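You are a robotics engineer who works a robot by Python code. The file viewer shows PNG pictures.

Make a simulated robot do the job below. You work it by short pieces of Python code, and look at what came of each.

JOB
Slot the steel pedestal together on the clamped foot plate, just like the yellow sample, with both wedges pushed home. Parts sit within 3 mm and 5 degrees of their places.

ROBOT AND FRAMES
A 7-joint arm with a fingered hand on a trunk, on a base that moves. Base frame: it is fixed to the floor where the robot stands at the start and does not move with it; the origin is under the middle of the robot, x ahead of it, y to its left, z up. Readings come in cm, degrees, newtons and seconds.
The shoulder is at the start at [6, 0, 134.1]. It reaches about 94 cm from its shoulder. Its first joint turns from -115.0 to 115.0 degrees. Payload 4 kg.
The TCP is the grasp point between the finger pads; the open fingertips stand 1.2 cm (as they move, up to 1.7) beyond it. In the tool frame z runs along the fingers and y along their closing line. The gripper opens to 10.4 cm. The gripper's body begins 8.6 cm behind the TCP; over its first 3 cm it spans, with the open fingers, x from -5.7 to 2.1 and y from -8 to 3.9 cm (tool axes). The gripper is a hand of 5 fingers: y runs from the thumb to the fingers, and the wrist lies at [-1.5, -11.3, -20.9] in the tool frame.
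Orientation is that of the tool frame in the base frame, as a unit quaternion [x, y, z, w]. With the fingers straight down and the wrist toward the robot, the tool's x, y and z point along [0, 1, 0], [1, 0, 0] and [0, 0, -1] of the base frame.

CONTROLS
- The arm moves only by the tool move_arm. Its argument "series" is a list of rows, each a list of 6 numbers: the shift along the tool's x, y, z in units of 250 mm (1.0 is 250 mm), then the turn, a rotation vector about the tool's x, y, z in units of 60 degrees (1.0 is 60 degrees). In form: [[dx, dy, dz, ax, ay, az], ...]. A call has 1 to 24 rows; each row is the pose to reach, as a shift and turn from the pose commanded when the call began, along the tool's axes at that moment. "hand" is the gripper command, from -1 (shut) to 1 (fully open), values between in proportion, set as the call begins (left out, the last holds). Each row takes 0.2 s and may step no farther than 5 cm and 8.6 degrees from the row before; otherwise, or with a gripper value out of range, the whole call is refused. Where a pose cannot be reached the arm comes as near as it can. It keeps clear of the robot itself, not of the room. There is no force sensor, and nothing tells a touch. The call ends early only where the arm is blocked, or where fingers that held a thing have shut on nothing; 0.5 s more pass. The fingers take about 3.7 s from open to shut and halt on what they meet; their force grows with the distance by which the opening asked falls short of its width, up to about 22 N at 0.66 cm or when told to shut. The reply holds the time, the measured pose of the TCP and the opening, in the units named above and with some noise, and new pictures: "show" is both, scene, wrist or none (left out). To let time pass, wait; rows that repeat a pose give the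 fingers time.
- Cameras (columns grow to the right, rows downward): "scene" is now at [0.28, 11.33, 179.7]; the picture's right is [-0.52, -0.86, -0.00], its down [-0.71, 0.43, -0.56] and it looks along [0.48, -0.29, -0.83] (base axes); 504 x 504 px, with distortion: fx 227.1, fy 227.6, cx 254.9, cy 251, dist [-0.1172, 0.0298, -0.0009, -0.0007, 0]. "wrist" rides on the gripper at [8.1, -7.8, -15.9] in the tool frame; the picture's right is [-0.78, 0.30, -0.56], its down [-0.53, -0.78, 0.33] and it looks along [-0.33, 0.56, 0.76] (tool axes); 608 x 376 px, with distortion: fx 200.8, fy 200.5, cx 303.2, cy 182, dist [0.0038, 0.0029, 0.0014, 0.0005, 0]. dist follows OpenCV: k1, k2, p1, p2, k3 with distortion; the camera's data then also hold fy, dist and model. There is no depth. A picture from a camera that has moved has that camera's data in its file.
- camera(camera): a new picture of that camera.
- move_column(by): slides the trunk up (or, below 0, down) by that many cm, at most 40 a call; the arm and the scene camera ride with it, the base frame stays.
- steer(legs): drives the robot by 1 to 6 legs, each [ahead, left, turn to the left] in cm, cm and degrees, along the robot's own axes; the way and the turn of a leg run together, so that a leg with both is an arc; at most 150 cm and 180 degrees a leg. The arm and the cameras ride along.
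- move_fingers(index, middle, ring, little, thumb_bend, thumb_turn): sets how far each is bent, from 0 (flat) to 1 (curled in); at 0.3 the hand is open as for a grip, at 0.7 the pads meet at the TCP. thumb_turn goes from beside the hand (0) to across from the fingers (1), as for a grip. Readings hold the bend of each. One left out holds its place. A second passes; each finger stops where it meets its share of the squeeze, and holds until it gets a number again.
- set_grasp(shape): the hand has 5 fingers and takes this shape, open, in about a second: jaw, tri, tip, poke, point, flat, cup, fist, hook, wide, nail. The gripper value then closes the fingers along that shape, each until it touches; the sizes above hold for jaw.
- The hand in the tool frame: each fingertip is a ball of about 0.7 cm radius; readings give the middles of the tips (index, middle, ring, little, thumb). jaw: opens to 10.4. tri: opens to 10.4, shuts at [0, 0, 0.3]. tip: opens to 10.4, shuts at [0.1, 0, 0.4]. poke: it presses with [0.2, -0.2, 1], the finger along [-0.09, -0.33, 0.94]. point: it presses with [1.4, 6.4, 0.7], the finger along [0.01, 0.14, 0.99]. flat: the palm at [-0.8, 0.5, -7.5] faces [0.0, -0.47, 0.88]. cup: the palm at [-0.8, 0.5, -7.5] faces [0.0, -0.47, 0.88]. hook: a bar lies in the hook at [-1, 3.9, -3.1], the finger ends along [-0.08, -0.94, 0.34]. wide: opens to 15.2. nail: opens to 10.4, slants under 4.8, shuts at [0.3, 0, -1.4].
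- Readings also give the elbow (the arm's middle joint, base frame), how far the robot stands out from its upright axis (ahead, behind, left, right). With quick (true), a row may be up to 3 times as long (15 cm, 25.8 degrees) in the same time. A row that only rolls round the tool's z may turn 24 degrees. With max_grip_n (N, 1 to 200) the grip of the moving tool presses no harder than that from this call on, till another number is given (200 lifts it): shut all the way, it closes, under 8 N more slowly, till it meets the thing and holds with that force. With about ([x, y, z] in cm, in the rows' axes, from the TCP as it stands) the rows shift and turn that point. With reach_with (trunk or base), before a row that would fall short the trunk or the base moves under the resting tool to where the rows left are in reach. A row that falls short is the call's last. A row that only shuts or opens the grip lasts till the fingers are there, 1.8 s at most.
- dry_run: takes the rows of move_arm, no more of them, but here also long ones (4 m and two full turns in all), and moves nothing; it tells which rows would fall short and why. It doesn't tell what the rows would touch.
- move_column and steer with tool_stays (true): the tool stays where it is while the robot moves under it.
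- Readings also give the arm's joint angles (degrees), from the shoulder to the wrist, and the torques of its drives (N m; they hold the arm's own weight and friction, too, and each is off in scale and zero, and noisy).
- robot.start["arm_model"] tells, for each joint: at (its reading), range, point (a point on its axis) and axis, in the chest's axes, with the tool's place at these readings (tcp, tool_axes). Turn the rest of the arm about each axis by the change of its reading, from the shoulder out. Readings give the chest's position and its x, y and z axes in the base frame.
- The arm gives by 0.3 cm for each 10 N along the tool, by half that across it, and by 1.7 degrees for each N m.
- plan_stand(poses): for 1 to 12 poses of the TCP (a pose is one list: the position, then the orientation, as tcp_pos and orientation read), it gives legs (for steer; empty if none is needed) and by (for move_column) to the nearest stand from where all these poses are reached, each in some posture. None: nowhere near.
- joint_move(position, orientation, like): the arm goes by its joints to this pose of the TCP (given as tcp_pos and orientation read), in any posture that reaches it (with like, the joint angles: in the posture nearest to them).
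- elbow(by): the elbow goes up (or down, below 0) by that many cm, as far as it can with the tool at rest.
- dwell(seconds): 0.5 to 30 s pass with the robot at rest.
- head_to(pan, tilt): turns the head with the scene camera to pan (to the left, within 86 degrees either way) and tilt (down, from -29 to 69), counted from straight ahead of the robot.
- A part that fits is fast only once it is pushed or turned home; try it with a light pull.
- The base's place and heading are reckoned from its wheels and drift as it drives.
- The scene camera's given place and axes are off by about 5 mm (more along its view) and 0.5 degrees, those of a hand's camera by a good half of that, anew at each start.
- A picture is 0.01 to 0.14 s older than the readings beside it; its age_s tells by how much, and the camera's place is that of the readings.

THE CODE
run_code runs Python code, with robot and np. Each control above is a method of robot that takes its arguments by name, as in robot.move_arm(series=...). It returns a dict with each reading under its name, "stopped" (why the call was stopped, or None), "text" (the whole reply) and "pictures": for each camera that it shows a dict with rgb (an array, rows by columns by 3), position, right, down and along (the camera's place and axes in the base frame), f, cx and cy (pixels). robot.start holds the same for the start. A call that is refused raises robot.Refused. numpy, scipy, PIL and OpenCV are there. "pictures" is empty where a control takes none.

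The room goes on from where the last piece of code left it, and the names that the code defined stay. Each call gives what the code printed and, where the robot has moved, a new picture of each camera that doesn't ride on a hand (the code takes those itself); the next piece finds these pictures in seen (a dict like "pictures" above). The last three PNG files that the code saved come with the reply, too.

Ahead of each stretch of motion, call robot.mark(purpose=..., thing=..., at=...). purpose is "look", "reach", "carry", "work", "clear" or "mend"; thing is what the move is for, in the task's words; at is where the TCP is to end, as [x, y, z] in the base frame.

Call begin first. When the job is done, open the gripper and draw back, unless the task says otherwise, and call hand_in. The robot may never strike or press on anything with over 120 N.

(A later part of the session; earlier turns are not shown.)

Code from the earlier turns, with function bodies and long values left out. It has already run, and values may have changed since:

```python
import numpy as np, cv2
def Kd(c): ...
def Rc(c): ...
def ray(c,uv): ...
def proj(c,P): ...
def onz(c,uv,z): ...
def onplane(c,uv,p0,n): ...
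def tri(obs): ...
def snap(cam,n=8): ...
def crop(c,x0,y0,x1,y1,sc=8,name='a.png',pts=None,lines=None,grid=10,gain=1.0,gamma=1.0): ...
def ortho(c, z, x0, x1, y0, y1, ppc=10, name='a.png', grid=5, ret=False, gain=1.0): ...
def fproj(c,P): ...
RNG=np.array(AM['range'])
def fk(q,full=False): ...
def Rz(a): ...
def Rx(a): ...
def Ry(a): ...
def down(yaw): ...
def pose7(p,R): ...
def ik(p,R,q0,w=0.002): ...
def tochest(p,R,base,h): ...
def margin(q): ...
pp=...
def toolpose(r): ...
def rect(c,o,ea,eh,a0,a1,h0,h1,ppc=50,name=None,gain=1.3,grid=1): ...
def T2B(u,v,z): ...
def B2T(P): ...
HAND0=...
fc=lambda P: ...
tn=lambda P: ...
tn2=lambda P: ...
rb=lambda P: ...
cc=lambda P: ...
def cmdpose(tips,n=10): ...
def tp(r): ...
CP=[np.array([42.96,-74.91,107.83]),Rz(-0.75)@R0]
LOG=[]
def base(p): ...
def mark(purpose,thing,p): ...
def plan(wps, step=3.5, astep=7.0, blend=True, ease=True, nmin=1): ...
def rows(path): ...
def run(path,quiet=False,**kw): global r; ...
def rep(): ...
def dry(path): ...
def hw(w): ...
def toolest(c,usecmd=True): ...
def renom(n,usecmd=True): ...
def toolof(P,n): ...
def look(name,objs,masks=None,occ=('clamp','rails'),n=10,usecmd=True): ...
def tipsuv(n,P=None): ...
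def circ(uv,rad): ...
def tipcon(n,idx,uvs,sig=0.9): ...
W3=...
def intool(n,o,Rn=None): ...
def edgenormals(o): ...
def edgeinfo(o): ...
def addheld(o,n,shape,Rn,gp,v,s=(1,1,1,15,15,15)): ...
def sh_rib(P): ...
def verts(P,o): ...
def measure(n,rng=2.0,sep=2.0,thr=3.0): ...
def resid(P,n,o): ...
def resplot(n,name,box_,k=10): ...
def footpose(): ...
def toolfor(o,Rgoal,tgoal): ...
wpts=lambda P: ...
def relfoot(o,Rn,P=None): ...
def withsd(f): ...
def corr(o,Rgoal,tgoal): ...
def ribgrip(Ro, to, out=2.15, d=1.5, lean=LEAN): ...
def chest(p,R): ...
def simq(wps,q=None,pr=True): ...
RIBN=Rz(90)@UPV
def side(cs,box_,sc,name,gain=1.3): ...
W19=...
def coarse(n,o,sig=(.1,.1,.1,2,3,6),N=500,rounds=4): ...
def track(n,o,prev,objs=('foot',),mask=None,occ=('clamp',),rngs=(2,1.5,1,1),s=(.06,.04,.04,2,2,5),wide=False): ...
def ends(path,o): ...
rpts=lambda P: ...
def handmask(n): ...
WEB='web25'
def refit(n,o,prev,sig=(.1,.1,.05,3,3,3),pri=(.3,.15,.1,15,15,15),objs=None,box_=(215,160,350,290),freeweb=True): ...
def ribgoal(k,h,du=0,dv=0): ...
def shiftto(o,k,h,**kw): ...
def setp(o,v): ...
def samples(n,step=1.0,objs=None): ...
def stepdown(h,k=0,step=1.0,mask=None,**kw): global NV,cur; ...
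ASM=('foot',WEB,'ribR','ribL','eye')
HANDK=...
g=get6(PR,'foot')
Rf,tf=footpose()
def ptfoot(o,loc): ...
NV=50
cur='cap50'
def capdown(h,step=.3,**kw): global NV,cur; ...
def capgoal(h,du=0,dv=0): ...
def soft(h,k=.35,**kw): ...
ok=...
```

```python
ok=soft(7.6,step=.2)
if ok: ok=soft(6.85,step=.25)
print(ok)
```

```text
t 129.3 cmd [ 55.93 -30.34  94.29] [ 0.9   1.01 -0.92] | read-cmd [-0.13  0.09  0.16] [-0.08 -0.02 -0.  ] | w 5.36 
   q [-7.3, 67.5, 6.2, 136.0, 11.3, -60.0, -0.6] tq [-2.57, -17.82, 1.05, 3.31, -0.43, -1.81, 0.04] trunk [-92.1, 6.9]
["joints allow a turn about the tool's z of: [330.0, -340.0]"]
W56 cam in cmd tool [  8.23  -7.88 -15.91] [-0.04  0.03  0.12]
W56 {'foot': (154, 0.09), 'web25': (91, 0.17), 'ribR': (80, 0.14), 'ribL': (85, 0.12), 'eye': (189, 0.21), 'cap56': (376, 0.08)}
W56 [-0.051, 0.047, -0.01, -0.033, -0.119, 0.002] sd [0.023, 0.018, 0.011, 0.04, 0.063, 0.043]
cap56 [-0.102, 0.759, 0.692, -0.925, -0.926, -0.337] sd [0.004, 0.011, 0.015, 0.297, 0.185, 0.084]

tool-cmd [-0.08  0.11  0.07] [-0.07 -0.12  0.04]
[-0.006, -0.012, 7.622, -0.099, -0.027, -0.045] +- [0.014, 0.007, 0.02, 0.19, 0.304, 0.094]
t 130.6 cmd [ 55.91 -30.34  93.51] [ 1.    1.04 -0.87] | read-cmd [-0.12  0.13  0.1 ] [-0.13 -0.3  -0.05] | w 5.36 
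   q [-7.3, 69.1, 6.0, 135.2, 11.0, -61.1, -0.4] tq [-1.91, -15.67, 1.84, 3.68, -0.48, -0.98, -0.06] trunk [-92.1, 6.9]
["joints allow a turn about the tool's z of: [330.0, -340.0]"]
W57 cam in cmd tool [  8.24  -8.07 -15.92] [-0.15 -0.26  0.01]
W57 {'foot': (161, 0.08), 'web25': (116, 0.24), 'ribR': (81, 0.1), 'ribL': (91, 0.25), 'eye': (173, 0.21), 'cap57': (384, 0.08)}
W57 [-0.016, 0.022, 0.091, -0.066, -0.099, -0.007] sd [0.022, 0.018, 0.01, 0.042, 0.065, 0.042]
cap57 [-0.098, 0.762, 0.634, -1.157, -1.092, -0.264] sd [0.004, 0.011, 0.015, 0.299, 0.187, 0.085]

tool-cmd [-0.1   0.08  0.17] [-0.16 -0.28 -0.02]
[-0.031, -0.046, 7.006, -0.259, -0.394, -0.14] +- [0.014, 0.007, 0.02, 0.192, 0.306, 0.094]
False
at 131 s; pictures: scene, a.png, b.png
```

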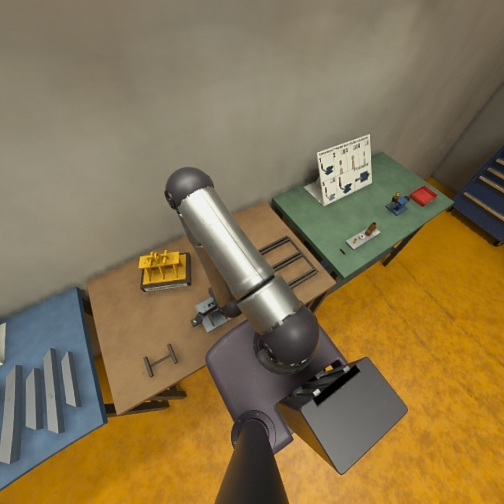

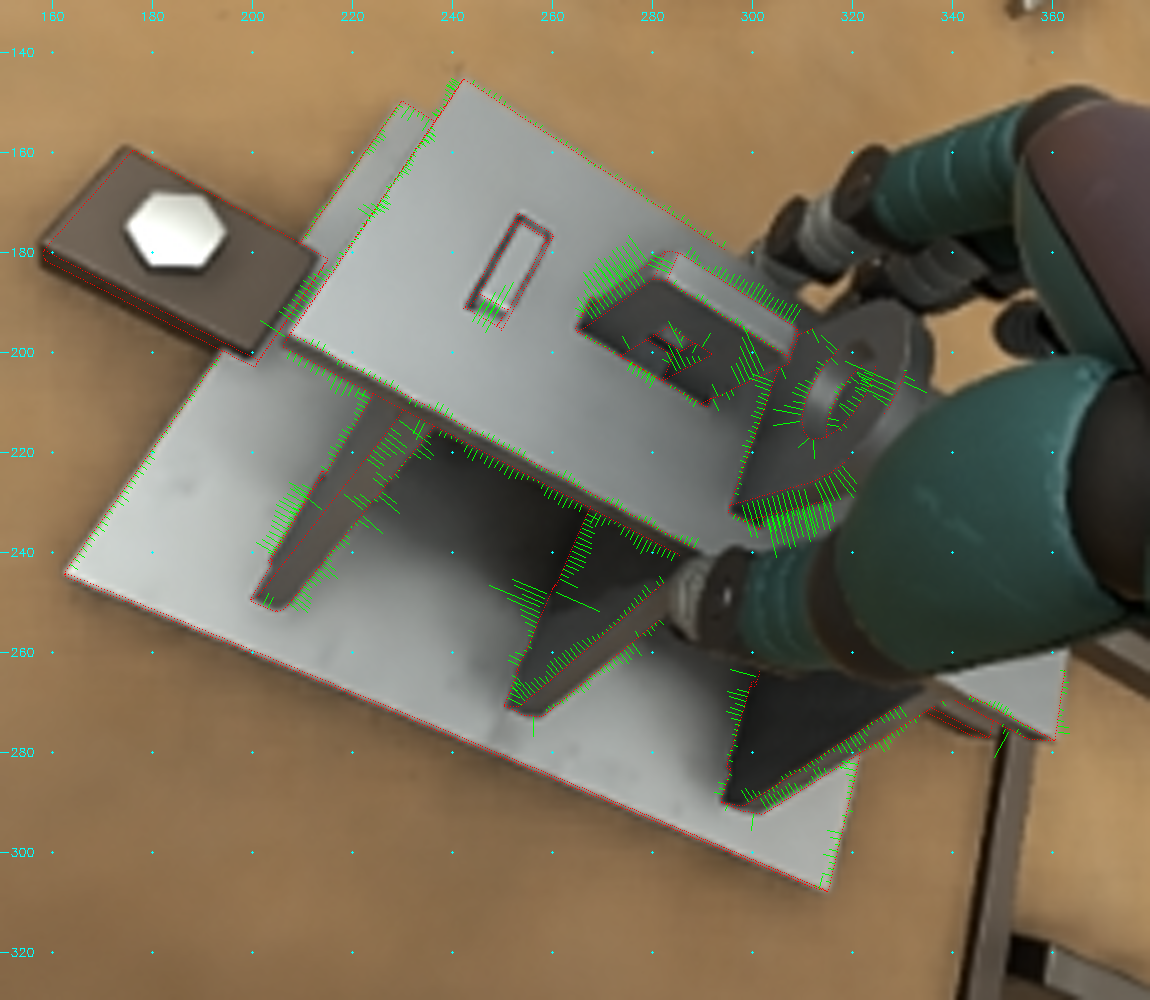

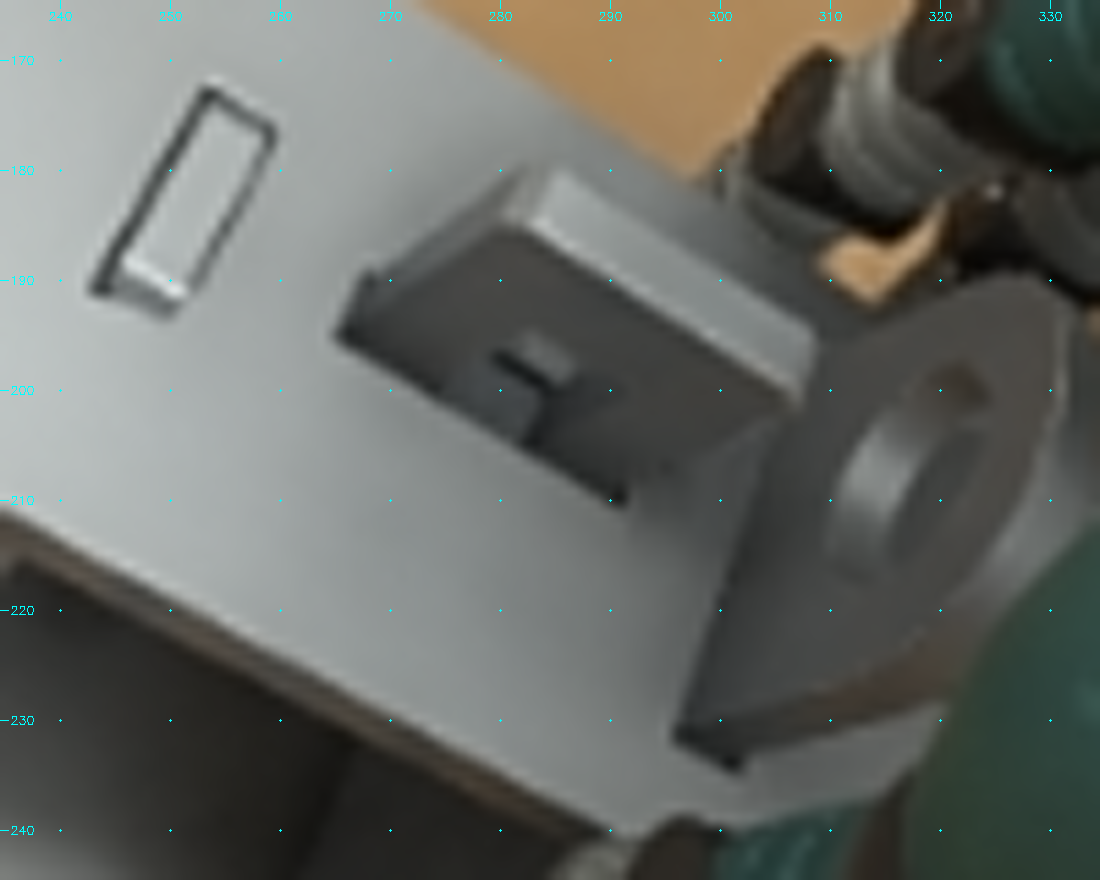

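```python
mark('clear','steel cap plate',CP[0]+[0,0,8])
r=robot.move_fingers(index=.3,middle=.3,thumb_bend=.3);rep();print(r['fingertips'],r['bend'])
assert r['fingertips'][0][1]>4.9 and r['fingertips'][1][1]>4.9 and r['fingertips'][4][1]<-3.6
run(plan([(CP[0]+[0,0,7],CP[1])],step=2.2));print(r['fingertips'],r['bend'])
g=get6(PR,'foot')
addobj('cap',sh_cap,FLAT,[g[0]-.03,g[1]-.03,g[2]+7.01,0,0,g[5]],[.1,.1,.1,.3,.3,.5]);OBJ['cap']['bev']='bevf'
ASM=('foot',WEB,'ribR','ribL','eye','cap')
W58=look('W58',ASM,[HAND0],occ=('clamp',))
fit(['W58'],['W58','cap'],rngs=(3,2,1.5,1));withsd(lambda P:relfoot('cap',FLAT,P))
show('W58','a.png',(140,60,420,340))
VIEW['W19']['objs']=['ribF0']
c1,c19,c3=camof('W1'),camof('W19'),camof('W3')
crop(W19,110,50,225,155,10,'b.png');crop(W3,180,5,265,95,11,'c.png')
```

```text
t 132.1 cmd [ 55.91 -30.34  93.51] [ 1.    1.04 -0.87] | read-cmd [-0.09  0.12  0.06] [-0.11 -0.14 -0.05] | w 9.92 
   q [-7.3, 69.4, 6.0, 135.0, 11.0, -61.0, -0.4] tq [-2.61, -16.5, 0.98, 2.99, -0.24, -1.01, -0.14] trunk [-92.1, 6.9]
[[0.72, 5.74, 0.37], [-1.1, 6.06, 0.53], [-2.68, 5.95, -0.01], [-4.21, 5.42, -1.8], [-0.77, -5.51, 0.24]] [0.3, 0.28, 0.3, 0.33, 0.33, 1.0]
t 133.7 cmd [ 55.91 -30.34 100.51] [ 1.    1.04 -0.87] | read-cmd [-0.11 -0.04  0.01] [-0.26  0.04 -0.04] | w 10.15 
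   q [-7.0, 53.1, 7.0, 143.0, 13.4, -52.8, -1.7] tq [-2.83, -15.23, 0.9, 2.14, -0.32, -1.1, -0.09] trunk [-92.1, 6.9]
["joints allow a turn about the tool's z of: [330.0, -340.0]"]
[[0.6, 5.85, 0.36], [-1.07, 5.92, 0.42], [-2.68, 5.95, -0.01], [-4.22, 5.49, -1.8], [-0.8, -5.77, 0.09]] [0.3, 0.3, 0.3, 0.33, 0.3, 1.0]
W58 cam in cmd tool [  8.12  -8.04 -15.89] [-0.04 -0.09  0.12]
W58 {'foot': (320, 0.14), 'web25': (110, 0.2), 'ribR': (1, 0.72), 'ribL': (56, 0.25), 'eye': (162, 0.23), 'cap': (190, 0.08)}
[-0.022, -0.068, 6.916, -0.052, -0.172, -0.214] +- [0.02, 0.01, 0.045, 0.261, 0.268, 0.145]
at 134 s; pictures: scene, a.png, b.png, c.png
```

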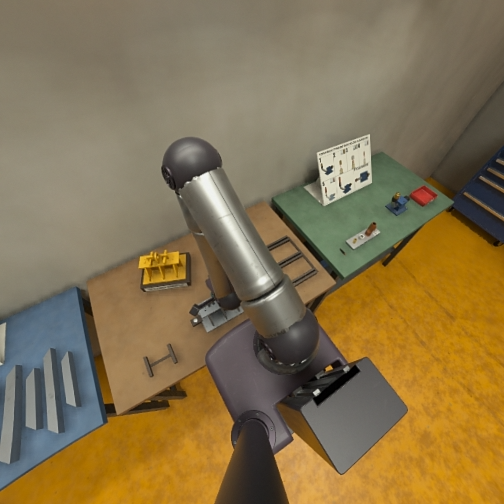

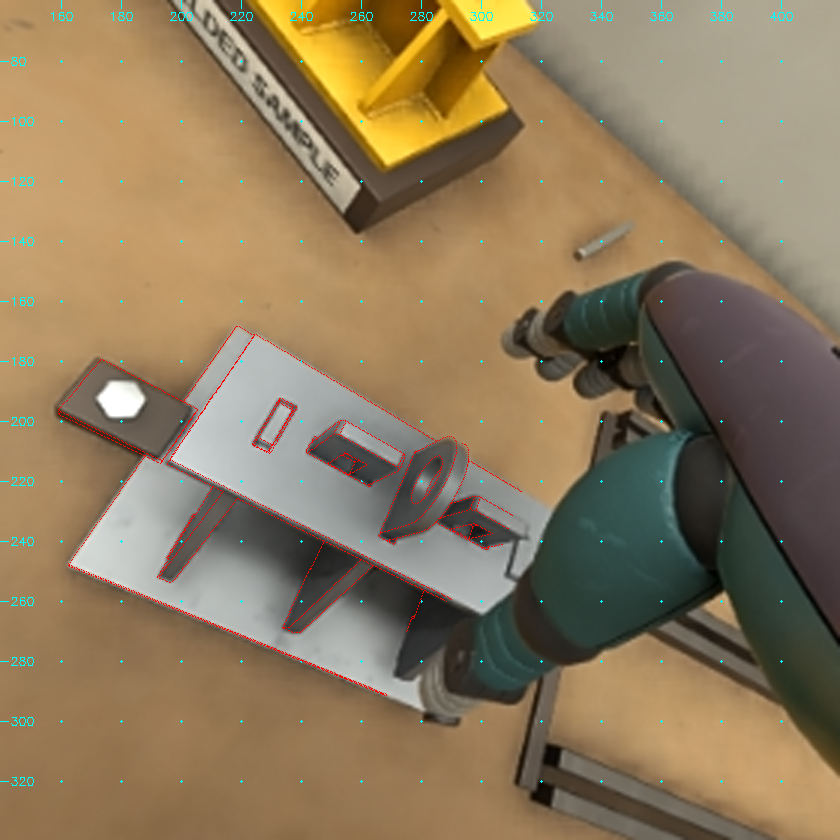

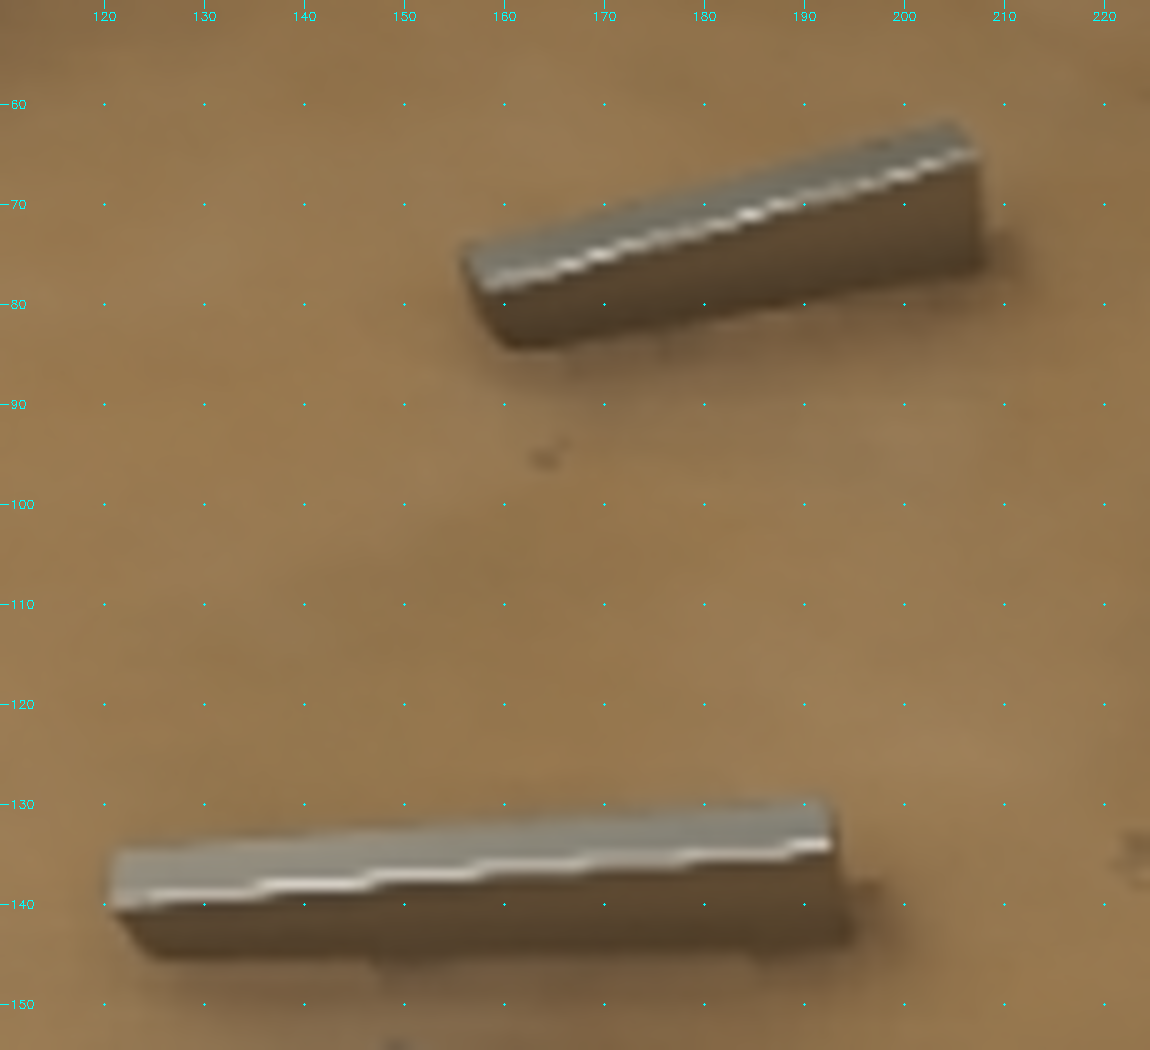

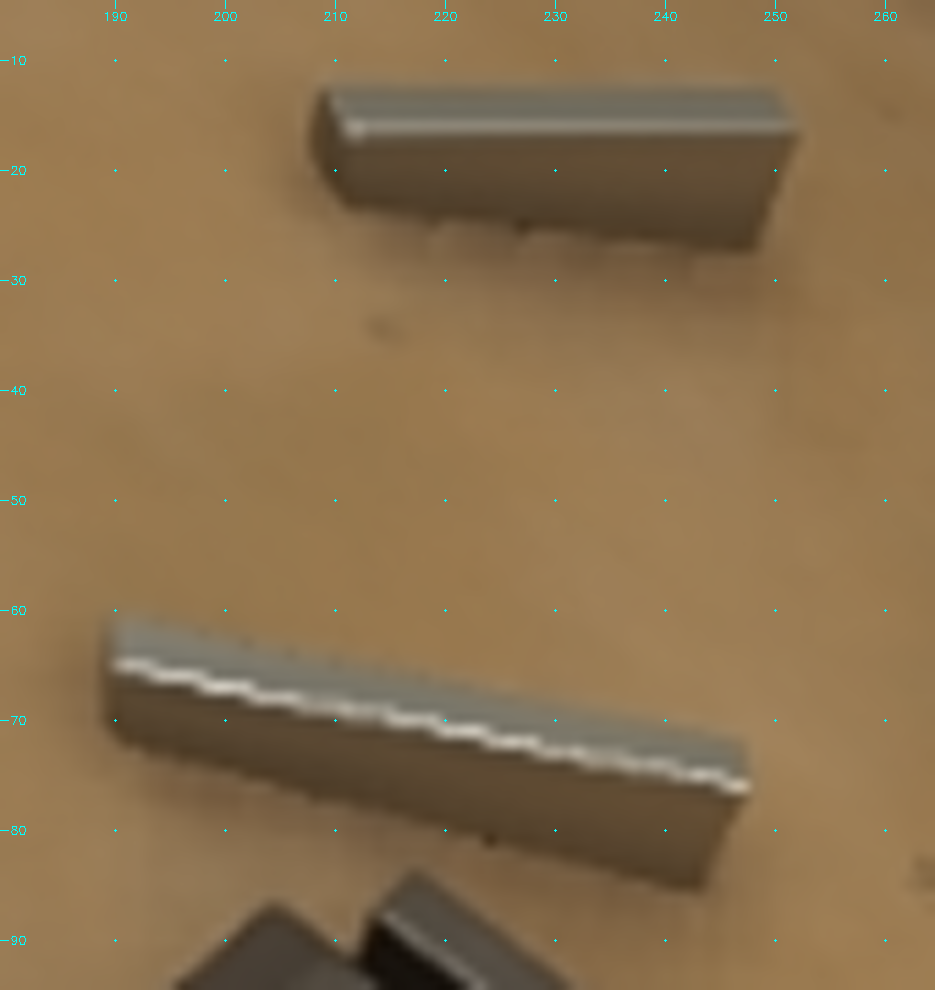

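```python
ZT=PR['foot.z']-PR['fT'];print('table',ZT)
# wedge frame: x from thin to tall end, y up; nominal: x=+u
WN=np.array([[1,0,0],[0,0,1],[0,-1,0.]]).T
par('bevw',.06,.05)
for o,a,b in(('wg1',(189.5,72),(243.3,85.8)),('wg2',(210.7,23.5),(248.2,27.5))):
    A,B=onz(c3,[a,b],ZT);d=(B-A)/np.linalg.norm(B-A);yaw=np.degrees(np.arctan2(d[1],d[0]));c_=(A+B)/2+.4*np.array([-d[1],d[0],0]);print(o,A,B,np.linalg.norm(B-A),yaw)
    addobj(o,sh_wedge,WN,[*c_,0,0,yaw],[1,1,.1,.02,.02,5]);OBJ[o]['bev']='bevw'
EXTRA['wz']=lambda P:np.array([(P[o+'.z']-P['foot.z']+P['fT'])/.02 for o in('wg1','wg2')])
wp=lambda P:[(-P['gL']/2,0,P['gT']/2),(P['gL']/2,0,P['gT']/2),(P['gL']/2,P['g1'],P['gT']/2),(-P['gL']/2,P['g0'],P['gT']/2),(P['gL']/2,P['g1'],-P['gT']/2)]
ptcon('a','W3','wg1',wp,[(189.5,72),(243.3,85.8),(247.8,76.7),(189.5,65),(247.3,72)]);ptcon('b','W3','wg2',wp,[(210.7,23.5),(248.2,27.5),(252.3,16.3),(210.5,16.8),(250,12.5)])
solve([],['wg1','wg2','gL','g0','g1','gT'],its=4);EXTRA.pop('a');EXTRA.pop('b');pp('gL','g0','g1','gT')
WV=['W1','W2','W3','W5','W12','W13','W19','W14','W58']
for n in WV:
    for o in('wg1','wg2'):
        if o not in VIEW[n]['objs'] and not(n=='W58' and o=='wg1'): VIEW[n]['objs'].append(o)
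fit(WV,['wg1','wg2','gL','g0','g1','gT','bevw','W19'],rngs=(3,2,1.5,1,1))
pp('wg1','wg2');pp('gL','g0','g1','gT','bevw','h0','h1','hw','cT')
resplot('W19','a.png',(110,50,225,155));resplot('W3','b.png',(180,5,265,95));show('W14','c.png',(340,320,450,376))
```

```text
table 84.8616285396187
wg1 [ 73.39 -42.82  84.86] [ 77.49 -48.41  84.86] 6.933951787278275 -53.75794161742084
wg2 [ 83.81 -39.56  84.86] [ 89.72 -42.97  84.86] 6.824233127862592 -29.94978750653506
gL=7.000(0.086) g0=1.038(0.097) g1=1.937(0.093) gT=0.760(0.096) 
W1 {'foot': (403, 0.05), 'web0': (233, 0.12), 'ribN0': (152, 0.14), 'ribF0': (5, 0.5), 'eye0': (134, 0.11), 'wg1': (114, 0.12), 'wg2': (83, 0.24)}
W2 {'foot': (389, 0.06), 'web0': (226, 0.08), 'ribN0': (296, 0.12), 'ribF0': (93, 0.14), 'eye0': (160, 0.18), 'wg1': (146, 0.17), 'wg2': (109, 0.13)}
W3 {'foot': (397, 0.05), 'web0': (340, 0.12), 'ribN0': (461, 0.21), 'ribF0': (136, 0.13), 'eye0': (110, 0.1), 'wg1': (177, 0.13), 'wg2': (129, 0.16)}
W5 {'foot': (392, 0.05), 'ribN0': (331, 0.1), 'ribF0': (113, 0.13), 'eye0': (157, 0.17), 'web5': (399, 0.16), 'wg1': (158, 0.12), 'wg2': (116, 0.14)}
W12 {'foot': (685, 0.06), 'ribN0': (176, 0.11), 'ribF0': (47, 0.11), 'web': (815, 0.09), 'wg1': (110, 0.17), 'wg2': (79, 0.11)}
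W13 {'foot': (361, 0.05), 'ribF0': (47, 0.08), 'web': (818, 0.09), 'rib13': (225, 0.09), 'wg1': (99, 0.15), 'wg2': (71, 0.1)}
W19 {'ribF0': (183, 0.14), 'wg1': (226, 0.14), 'wg2': (155, 0.14)}
W14 {'foot': (177, 0.05), 'web': (94, 0.19), 'rib14': (229, 0.08), 'cap0': (200, 0.09), 'wg1': (107, 0.17)}
W58 {'foot': (320, 0.14), 'web25': (110, 0.2), 'ribR': (1, 0.72), 'ribL': (59, 0.26), 'eye': (163, 0.23), 'cap': (192, 0.08), 'wg2': (35, 0.25)}
wg1 [75.669, -45.368, 84.873, 0.0, -0.002, -54.618] sd [0.013, 0.01, 0.014, 0.02, 0.02, 0.131]
wg2 [86.829, -40.925, 84.88, 0.001, 0.001, -30.272] sd [0.027, 0.012, 0.015, 0.02, 0.02, 0.165]

gL=6.955(0.024) g0=1.031(0.022) g1=1.992(0.025) gT=0.839(0.022) bevw=0.059(0.037) h0=0.609(0.014) h1=2.541(0.013) hw=0.475(0.006) cT=0.752(0.008)
at 134 s; pictures: a.png, b.png, c.png
```

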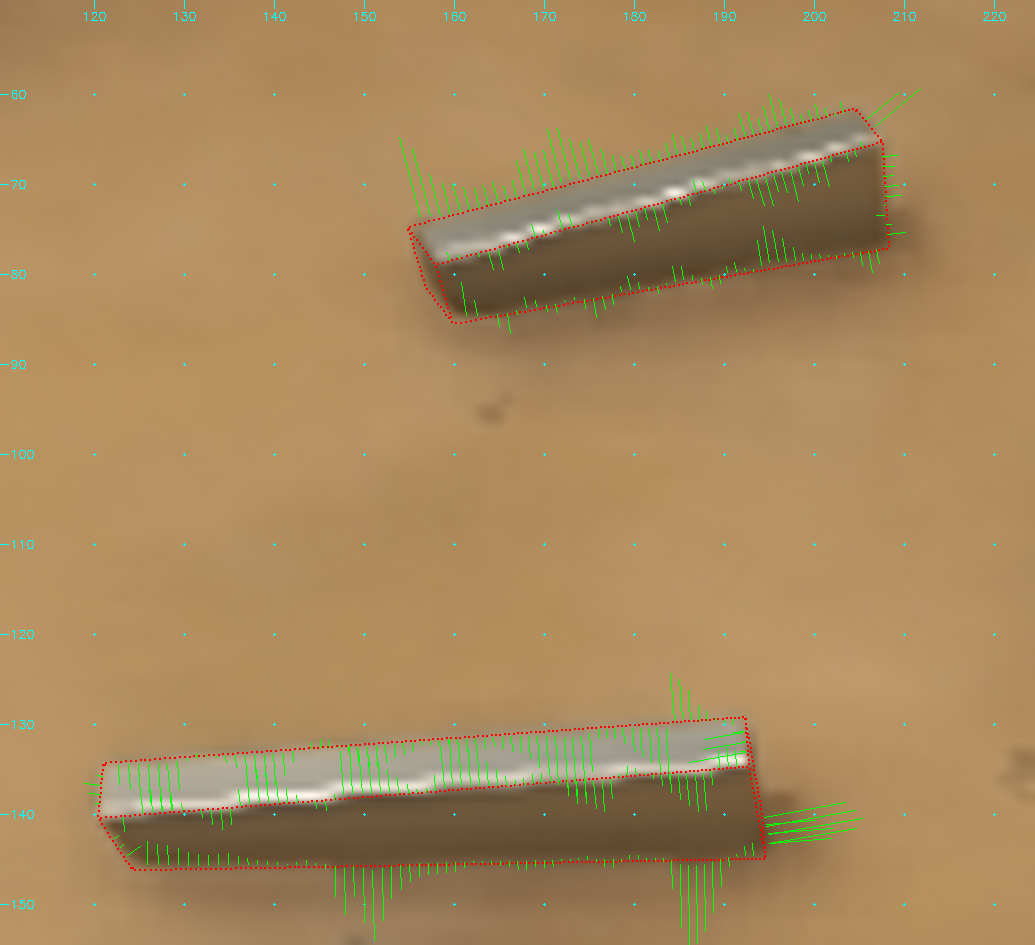

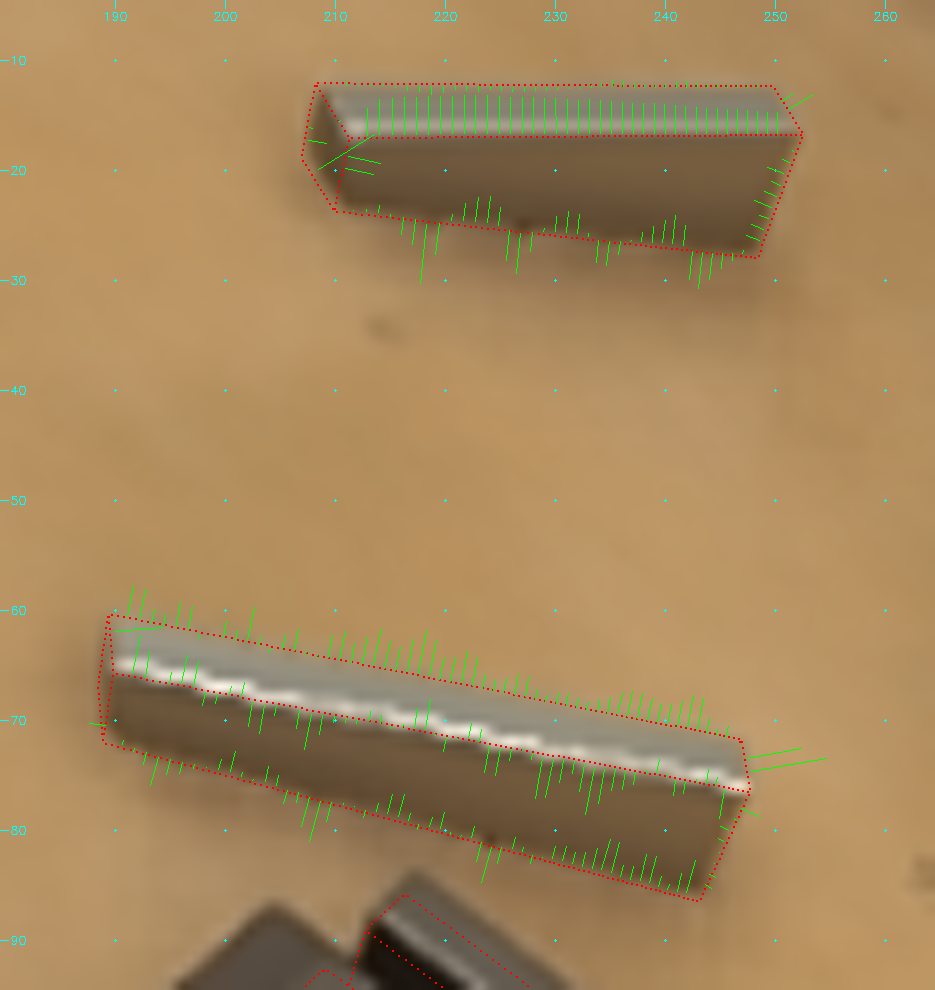

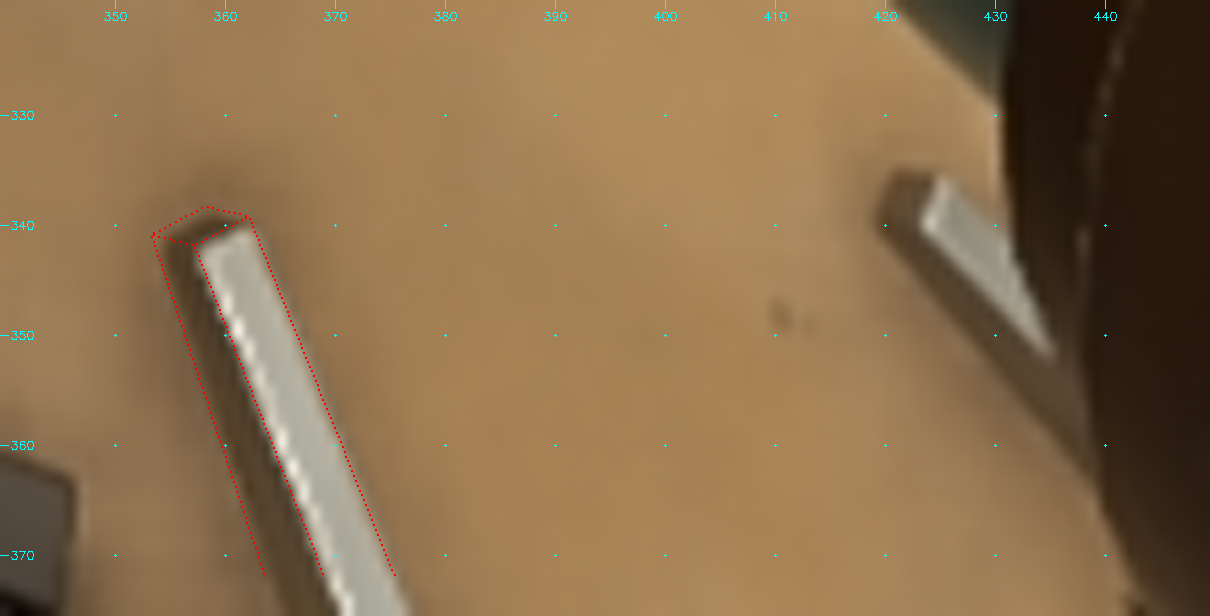

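```python
import inspect
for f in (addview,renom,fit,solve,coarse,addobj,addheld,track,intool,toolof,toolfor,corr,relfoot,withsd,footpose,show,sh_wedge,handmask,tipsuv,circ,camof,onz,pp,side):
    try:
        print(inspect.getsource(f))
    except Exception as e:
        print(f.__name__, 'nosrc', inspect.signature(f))
cs=snap('scene',8);cw=snap('wrist',8)
crop(cs,0,0,504,504,2,'a.png',grid=0)
crop(cw,0,0,608,376,2,'b.png',grid=0)
```

```text
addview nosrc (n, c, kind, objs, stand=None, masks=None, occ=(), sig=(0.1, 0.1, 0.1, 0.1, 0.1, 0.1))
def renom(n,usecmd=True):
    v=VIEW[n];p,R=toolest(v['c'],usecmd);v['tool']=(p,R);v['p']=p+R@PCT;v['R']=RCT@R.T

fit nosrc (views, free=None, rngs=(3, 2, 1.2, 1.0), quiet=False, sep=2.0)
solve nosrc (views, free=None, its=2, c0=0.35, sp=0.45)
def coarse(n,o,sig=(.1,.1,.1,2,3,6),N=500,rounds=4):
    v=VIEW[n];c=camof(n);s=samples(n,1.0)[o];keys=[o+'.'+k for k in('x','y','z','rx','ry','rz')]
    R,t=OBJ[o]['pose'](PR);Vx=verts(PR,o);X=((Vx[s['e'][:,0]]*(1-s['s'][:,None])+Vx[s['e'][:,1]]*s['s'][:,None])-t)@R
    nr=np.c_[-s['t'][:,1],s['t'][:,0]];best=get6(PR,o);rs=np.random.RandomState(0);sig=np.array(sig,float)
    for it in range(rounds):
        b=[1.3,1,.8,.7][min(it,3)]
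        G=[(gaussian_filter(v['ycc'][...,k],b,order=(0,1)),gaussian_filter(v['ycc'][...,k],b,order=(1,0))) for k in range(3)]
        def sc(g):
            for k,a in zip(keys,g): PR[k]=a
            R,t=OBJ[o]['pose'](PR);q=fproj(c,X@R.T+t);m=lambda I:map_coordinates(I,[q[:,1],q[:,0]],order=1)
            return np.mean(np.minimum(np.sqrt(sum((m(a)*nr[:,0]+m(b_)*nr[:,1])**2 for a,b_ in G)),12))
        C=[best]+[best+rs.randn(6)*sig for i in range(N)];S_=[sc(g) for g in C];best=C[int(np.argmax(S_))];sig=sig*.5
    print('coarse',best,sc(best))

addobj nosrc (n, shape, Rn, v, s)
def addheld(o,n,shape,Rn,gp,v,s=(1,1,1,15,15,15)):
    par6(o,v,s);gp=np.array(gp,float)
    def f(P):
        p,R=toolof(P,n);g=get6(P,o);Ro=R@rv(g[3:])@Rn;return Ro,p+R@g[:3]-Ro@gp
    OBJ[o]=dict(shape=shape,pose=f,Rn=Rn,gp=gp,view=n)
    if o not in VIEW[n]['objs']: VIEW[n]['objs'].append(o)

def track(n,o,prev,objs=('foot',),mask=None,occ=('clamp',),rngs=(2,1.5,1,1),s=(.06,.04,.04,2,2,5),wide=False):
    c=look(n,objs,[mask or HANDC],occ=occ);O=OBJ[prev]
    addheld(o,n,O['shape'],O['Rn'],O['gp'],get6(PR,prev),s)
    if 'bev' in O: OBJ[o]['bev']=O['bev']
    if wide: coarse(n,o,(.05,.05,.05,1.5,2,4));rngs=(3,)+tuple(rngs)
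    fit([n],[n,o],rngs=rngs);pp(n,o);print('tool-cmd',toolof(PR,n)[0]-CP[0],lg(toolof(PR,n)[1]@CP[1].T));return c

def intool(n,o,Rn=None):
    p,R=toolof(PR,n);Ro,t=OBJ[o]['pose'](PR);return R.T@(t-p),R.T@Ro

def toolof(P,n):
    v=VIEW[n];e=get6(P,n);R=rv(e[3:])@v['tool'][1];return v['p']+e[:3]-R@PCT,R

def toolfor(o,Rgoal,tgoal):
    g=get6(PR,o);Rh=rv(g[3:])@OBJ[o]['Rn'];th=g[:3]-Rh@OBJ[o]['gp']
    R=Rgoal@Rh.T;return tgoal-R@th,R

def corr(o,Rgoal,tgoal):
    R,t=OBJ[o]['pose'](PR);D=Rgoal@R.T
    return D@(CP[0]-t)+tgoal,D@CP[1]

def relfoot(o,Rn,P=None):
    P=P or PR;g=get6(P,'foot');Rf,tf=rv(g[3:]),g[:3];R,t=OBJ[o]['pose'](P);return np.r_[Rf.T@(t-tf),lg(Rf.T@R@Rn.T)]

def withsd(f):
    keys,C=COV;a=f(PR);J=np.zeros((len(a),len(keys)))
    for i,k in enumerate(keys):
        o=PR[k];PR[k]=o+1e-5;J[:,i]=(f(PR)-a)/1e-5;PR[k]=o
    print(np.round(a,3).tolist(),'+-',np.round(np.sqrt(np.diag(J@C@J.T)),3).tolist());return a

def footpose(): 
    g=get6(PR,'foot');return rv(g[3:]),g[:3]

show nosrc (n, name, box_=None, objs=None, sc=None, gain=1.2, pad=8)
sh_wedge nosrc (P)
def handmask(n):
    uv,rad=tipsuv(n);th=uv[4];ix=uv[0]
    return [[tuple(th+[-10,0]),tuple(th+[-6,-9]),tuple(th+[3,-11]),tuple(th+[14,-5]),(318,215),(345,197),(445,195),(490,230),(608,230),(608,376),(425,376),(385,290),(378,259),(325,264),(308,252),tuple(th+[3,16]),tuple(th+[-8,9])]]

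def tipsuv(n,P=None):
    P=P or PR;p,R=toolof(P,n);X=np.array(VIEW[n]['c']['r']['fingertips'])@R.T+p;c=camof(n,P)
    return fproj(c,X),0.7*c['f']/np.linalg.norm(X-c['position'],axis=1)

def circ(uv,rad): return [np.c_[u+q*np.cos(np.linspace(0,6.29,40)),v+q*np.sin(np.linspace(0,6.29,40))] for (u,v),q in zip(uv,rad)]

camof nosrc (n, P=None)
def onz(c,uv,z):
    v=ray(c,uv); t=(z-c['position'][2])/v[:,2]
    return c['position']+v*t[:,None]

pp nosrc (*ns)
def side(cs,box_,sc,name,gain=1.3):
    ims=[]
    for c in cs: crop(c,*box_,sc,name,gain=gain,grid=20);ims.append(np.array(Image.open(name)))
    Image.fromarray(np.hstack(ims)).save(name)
at 134 s; pictures: a.png, b.png
```

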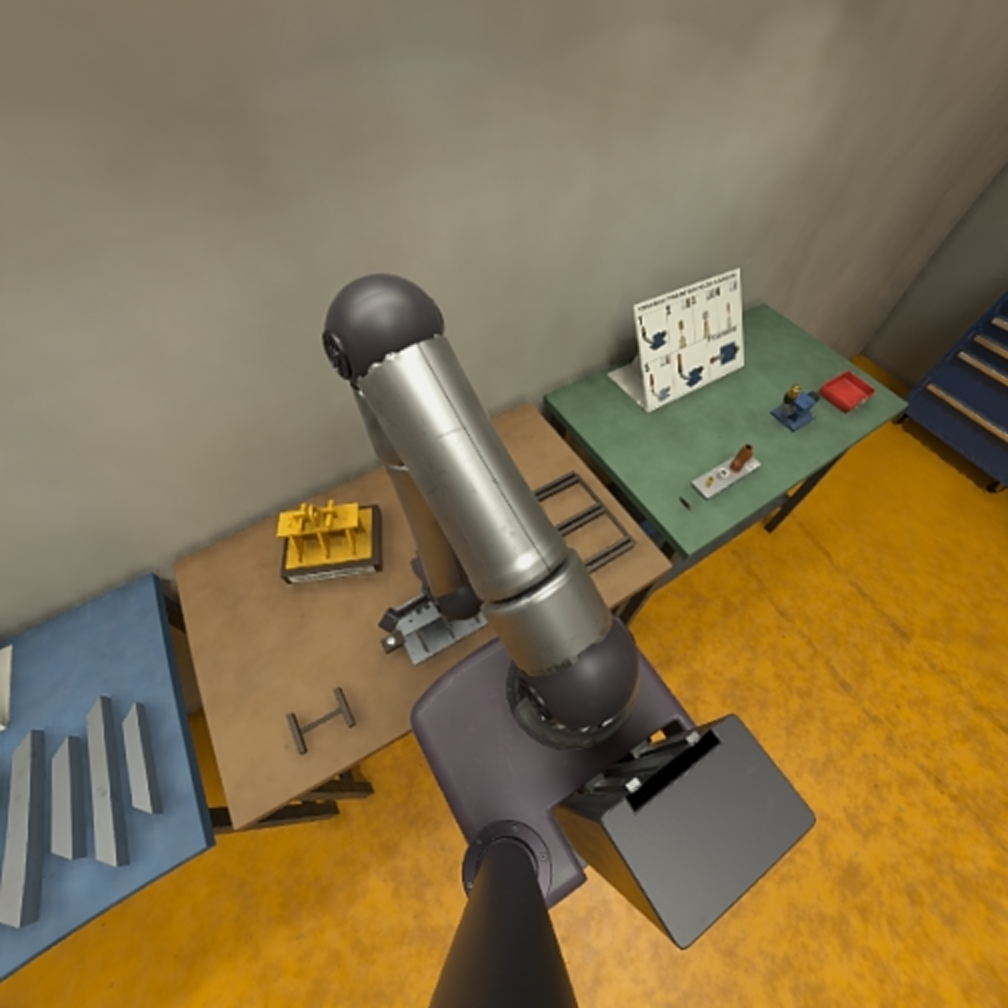

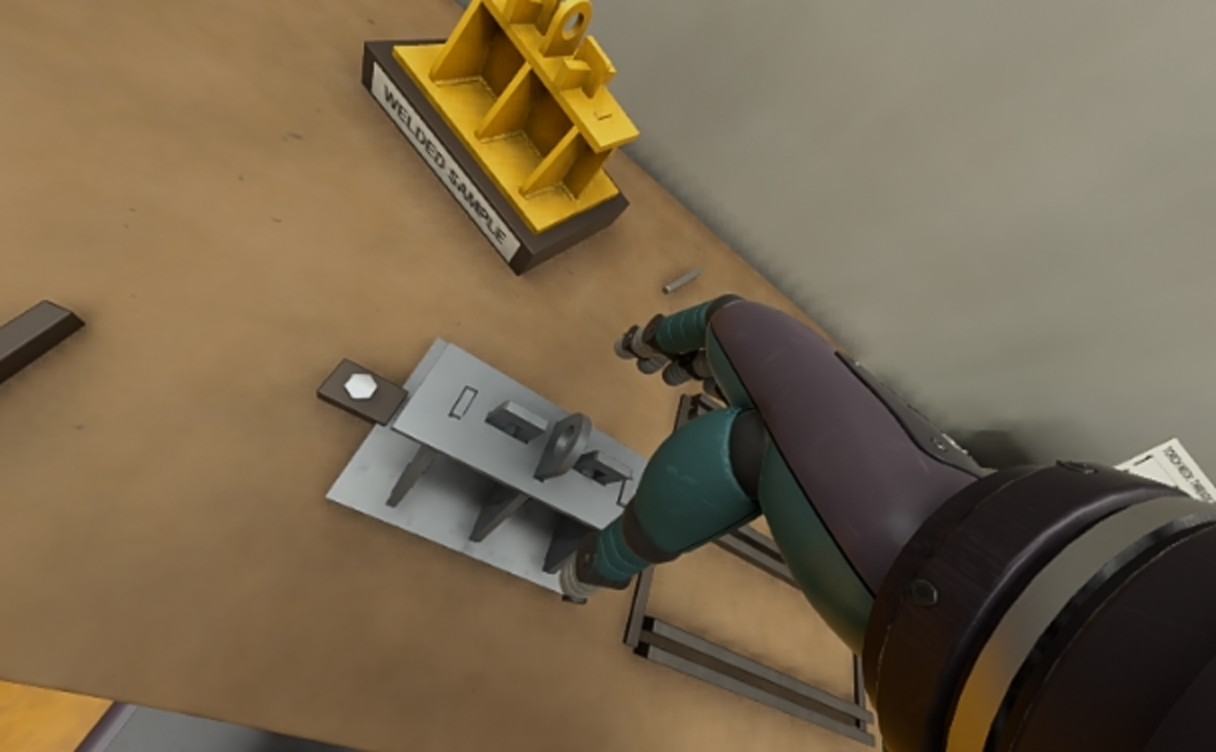

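```python
print(RNG)
print(robot.start['text'])
# tips vs opening from the log
seen_=set()
for p,R,q in LOG:
    key=(round(q['gripper_width'],1),q.get('grasp',q.get('shape')))
    if key in seen_: continue
    seen_.add(key);print(q['time_s'],key,q['fingertips'])
crop(cw,200,0,330,110,9,'a.png',grid=10)
```

```text
[[-112.  112.]
 [ -18.  155.]
 [-147.  147.]
 [   2.  152.]
 [-164.  164.]
 [-115.  115.]
 [-172.  172.]]
time_s: 0.0
tcp_pos: [22.55, -38.15, 107.84]
orientation: [0.707, 0.707, 0.001, 0.0]
gripper_width: 10.36
shape: jaw
bend: [0.3, 0.3, 0.3, 0.3, 0.3, 0.97]
fingertips: [[0.62, 5.74, 0.28], [-1.02, 5.89, 0.41], [-2.72, 5.81, 0.04], [-4.27, 5.66, -1.9], [-0.03, -5.89, 0.15]]
joint angles: [89.7, 43.1, 8.9, 109.9, -123.0, -37.4, 47.1]
joint torques: [-2.82, -17.45, 2.23, -2.77, 0.08, -0.74, -0.13]
elbow: [5.99, -23.84, 159.83]
trunk travel left (down, up): [-92.1, 6.9]
robot x, y, heading: [0.08, -0.02, -0.1]
stands out: [30.3, 27.6, 27.6, 45.6]
chest position: [0.06, -0.19, 134.08]
chest axes: [[1.0, 0.0, -0.0002], [0.0, 1.0, 0.0009], [0.0002, -0.0009, 1.0]]
head pan, tilt: [-31.2, 56.1]
6.5 (3.5, 'jaw') [[0.57, 2.48, 0.43], [-1.07, 2.49, 0.44], [-2.78, 2.64, -0.04], [-4.34, 2.86, -1.17], [-0.04, -2.57, 0.3]]
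8.3 (2.0, 'jaw') [[0.58, 1.66, 0.39], [-1.14, 1.68, 0.42], [-2.68, 1.76, -0.02], [-4.3, 2.01, -1.23], [0.06, -1.8, 0.29]]
10.0 (0.0, 'jaw') [[0.94, 0.51, 0.32], [-1.0, 0.49, 0.42], [-2.76, 0.49, 0.02], [-4.26, 0.4, -1.19], [0.11, -0.88, 0.2]]
22.9 (2.9, 'jaw') [[0.65, 2.12, 0.42], [-1.08, 2.13, 0.31], [-2.7, 2.2, 0.01], [-4.15, 2.3, -1.25], [0.03, -2.28, 0.27]]
29.2 (2.2, 'tri') [[0.79, 1.86, 0.38], [-0.95, 1.9, 0.39], [-2.51, -0.75, -5.47], [-3.71, -0.74, -6.21], [0.04, -1.94, 0.27]]
30.3 (0.0, 'tri') [[0.87, 0.63, 0.51], [-0.9, 0.72, 0.51], [-2.51, -0.75, -5.47], [-3.71, -0.74, -6.21], [-0.03, -1.21, 0.32]]
43.8 (2.5, 'tri') [[0.91, 1.88, 0.45], [-0.73, 2.03, 0.4], [-2.51, -0.65, -5.64], [-3.68, -0.77, -6.27], [0.01, -1.93, 0.31]]
79.9 (1.7, 'tri') [[0.92, 1.67, 0.55], [-0.9, 1.61, 0.46], [-2.5, -0.73, -5.61], [-3.61, -0.78, -6.37], [0.03, -1.66, 0.31]]
81.4 (2.3, 'tri') [[0.78, 1.94, 0.42], [-0.91, 2.02, 0.38], [-2.5, -0.73, -5.61], [-3.72, -0.74, -6.18], [0.03, -2.04, 0.31]]
88.6 (1.6, 'tri') [[0.87, 1.47, 0.32], [-0.94, 1.53, 0.43], [-2.52, -0.77, -5.53], [-3.72, -0.74, -6.18], [-0.09, -1.54, 0.31]]
89.9 (0.1, 'tri') [[0.8, 0.63, 0.35], [-0.91, 0.68, 0.32], [-2.55, -0.65, -5.79], [-3.6, -0.85, -6.49], [0.07, -1.01, 0.28]]
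105.4 (1.4, 'tri') [[0.93, 1.46, 0.42], [-0.85, 1.32, 0.35], [-2.58, -0.64, -5.88], [-3.72, -0.7, -6.65], [-0.02, -1.53, 0.25]]
112.1 (7.8, 'fingers') [[0.56, 4.54, 0.41], [-1.06, 4.6, 0.42], [-2.62, 3.4, -0.68], [-3.84, 1.92, -2.32], [-0.41, -4.54, 0.27]]
117.5 (5.3, 'fingers') [[1.13, 4.2, 0.69], [-1.33, 3.99, 1.03], [-2.64, 5.92, 0.04], [-4.11, 5.02, -1.67], [-0.07, -2.67, 0.59]]
127.9 (5.4, 'fingers') [[1.13, 4.2, 0.69], [-1.33, 3.99, 1.03], [-2.64, 5.92, 0.04], [-4.11, 5.02, -1.67], [-0.07, -2.67, 0.59]]
133.7 (10.2, 'fingers') [[0.6, 5.85, 0.36], [-1.07, 5.92, 0.42], [-2.68, 5.95, -0.01], [-4.22, 5.49, -1.8], [-0.8, -5.77, 0.09]]
at 134 s; pictures: a.png
```

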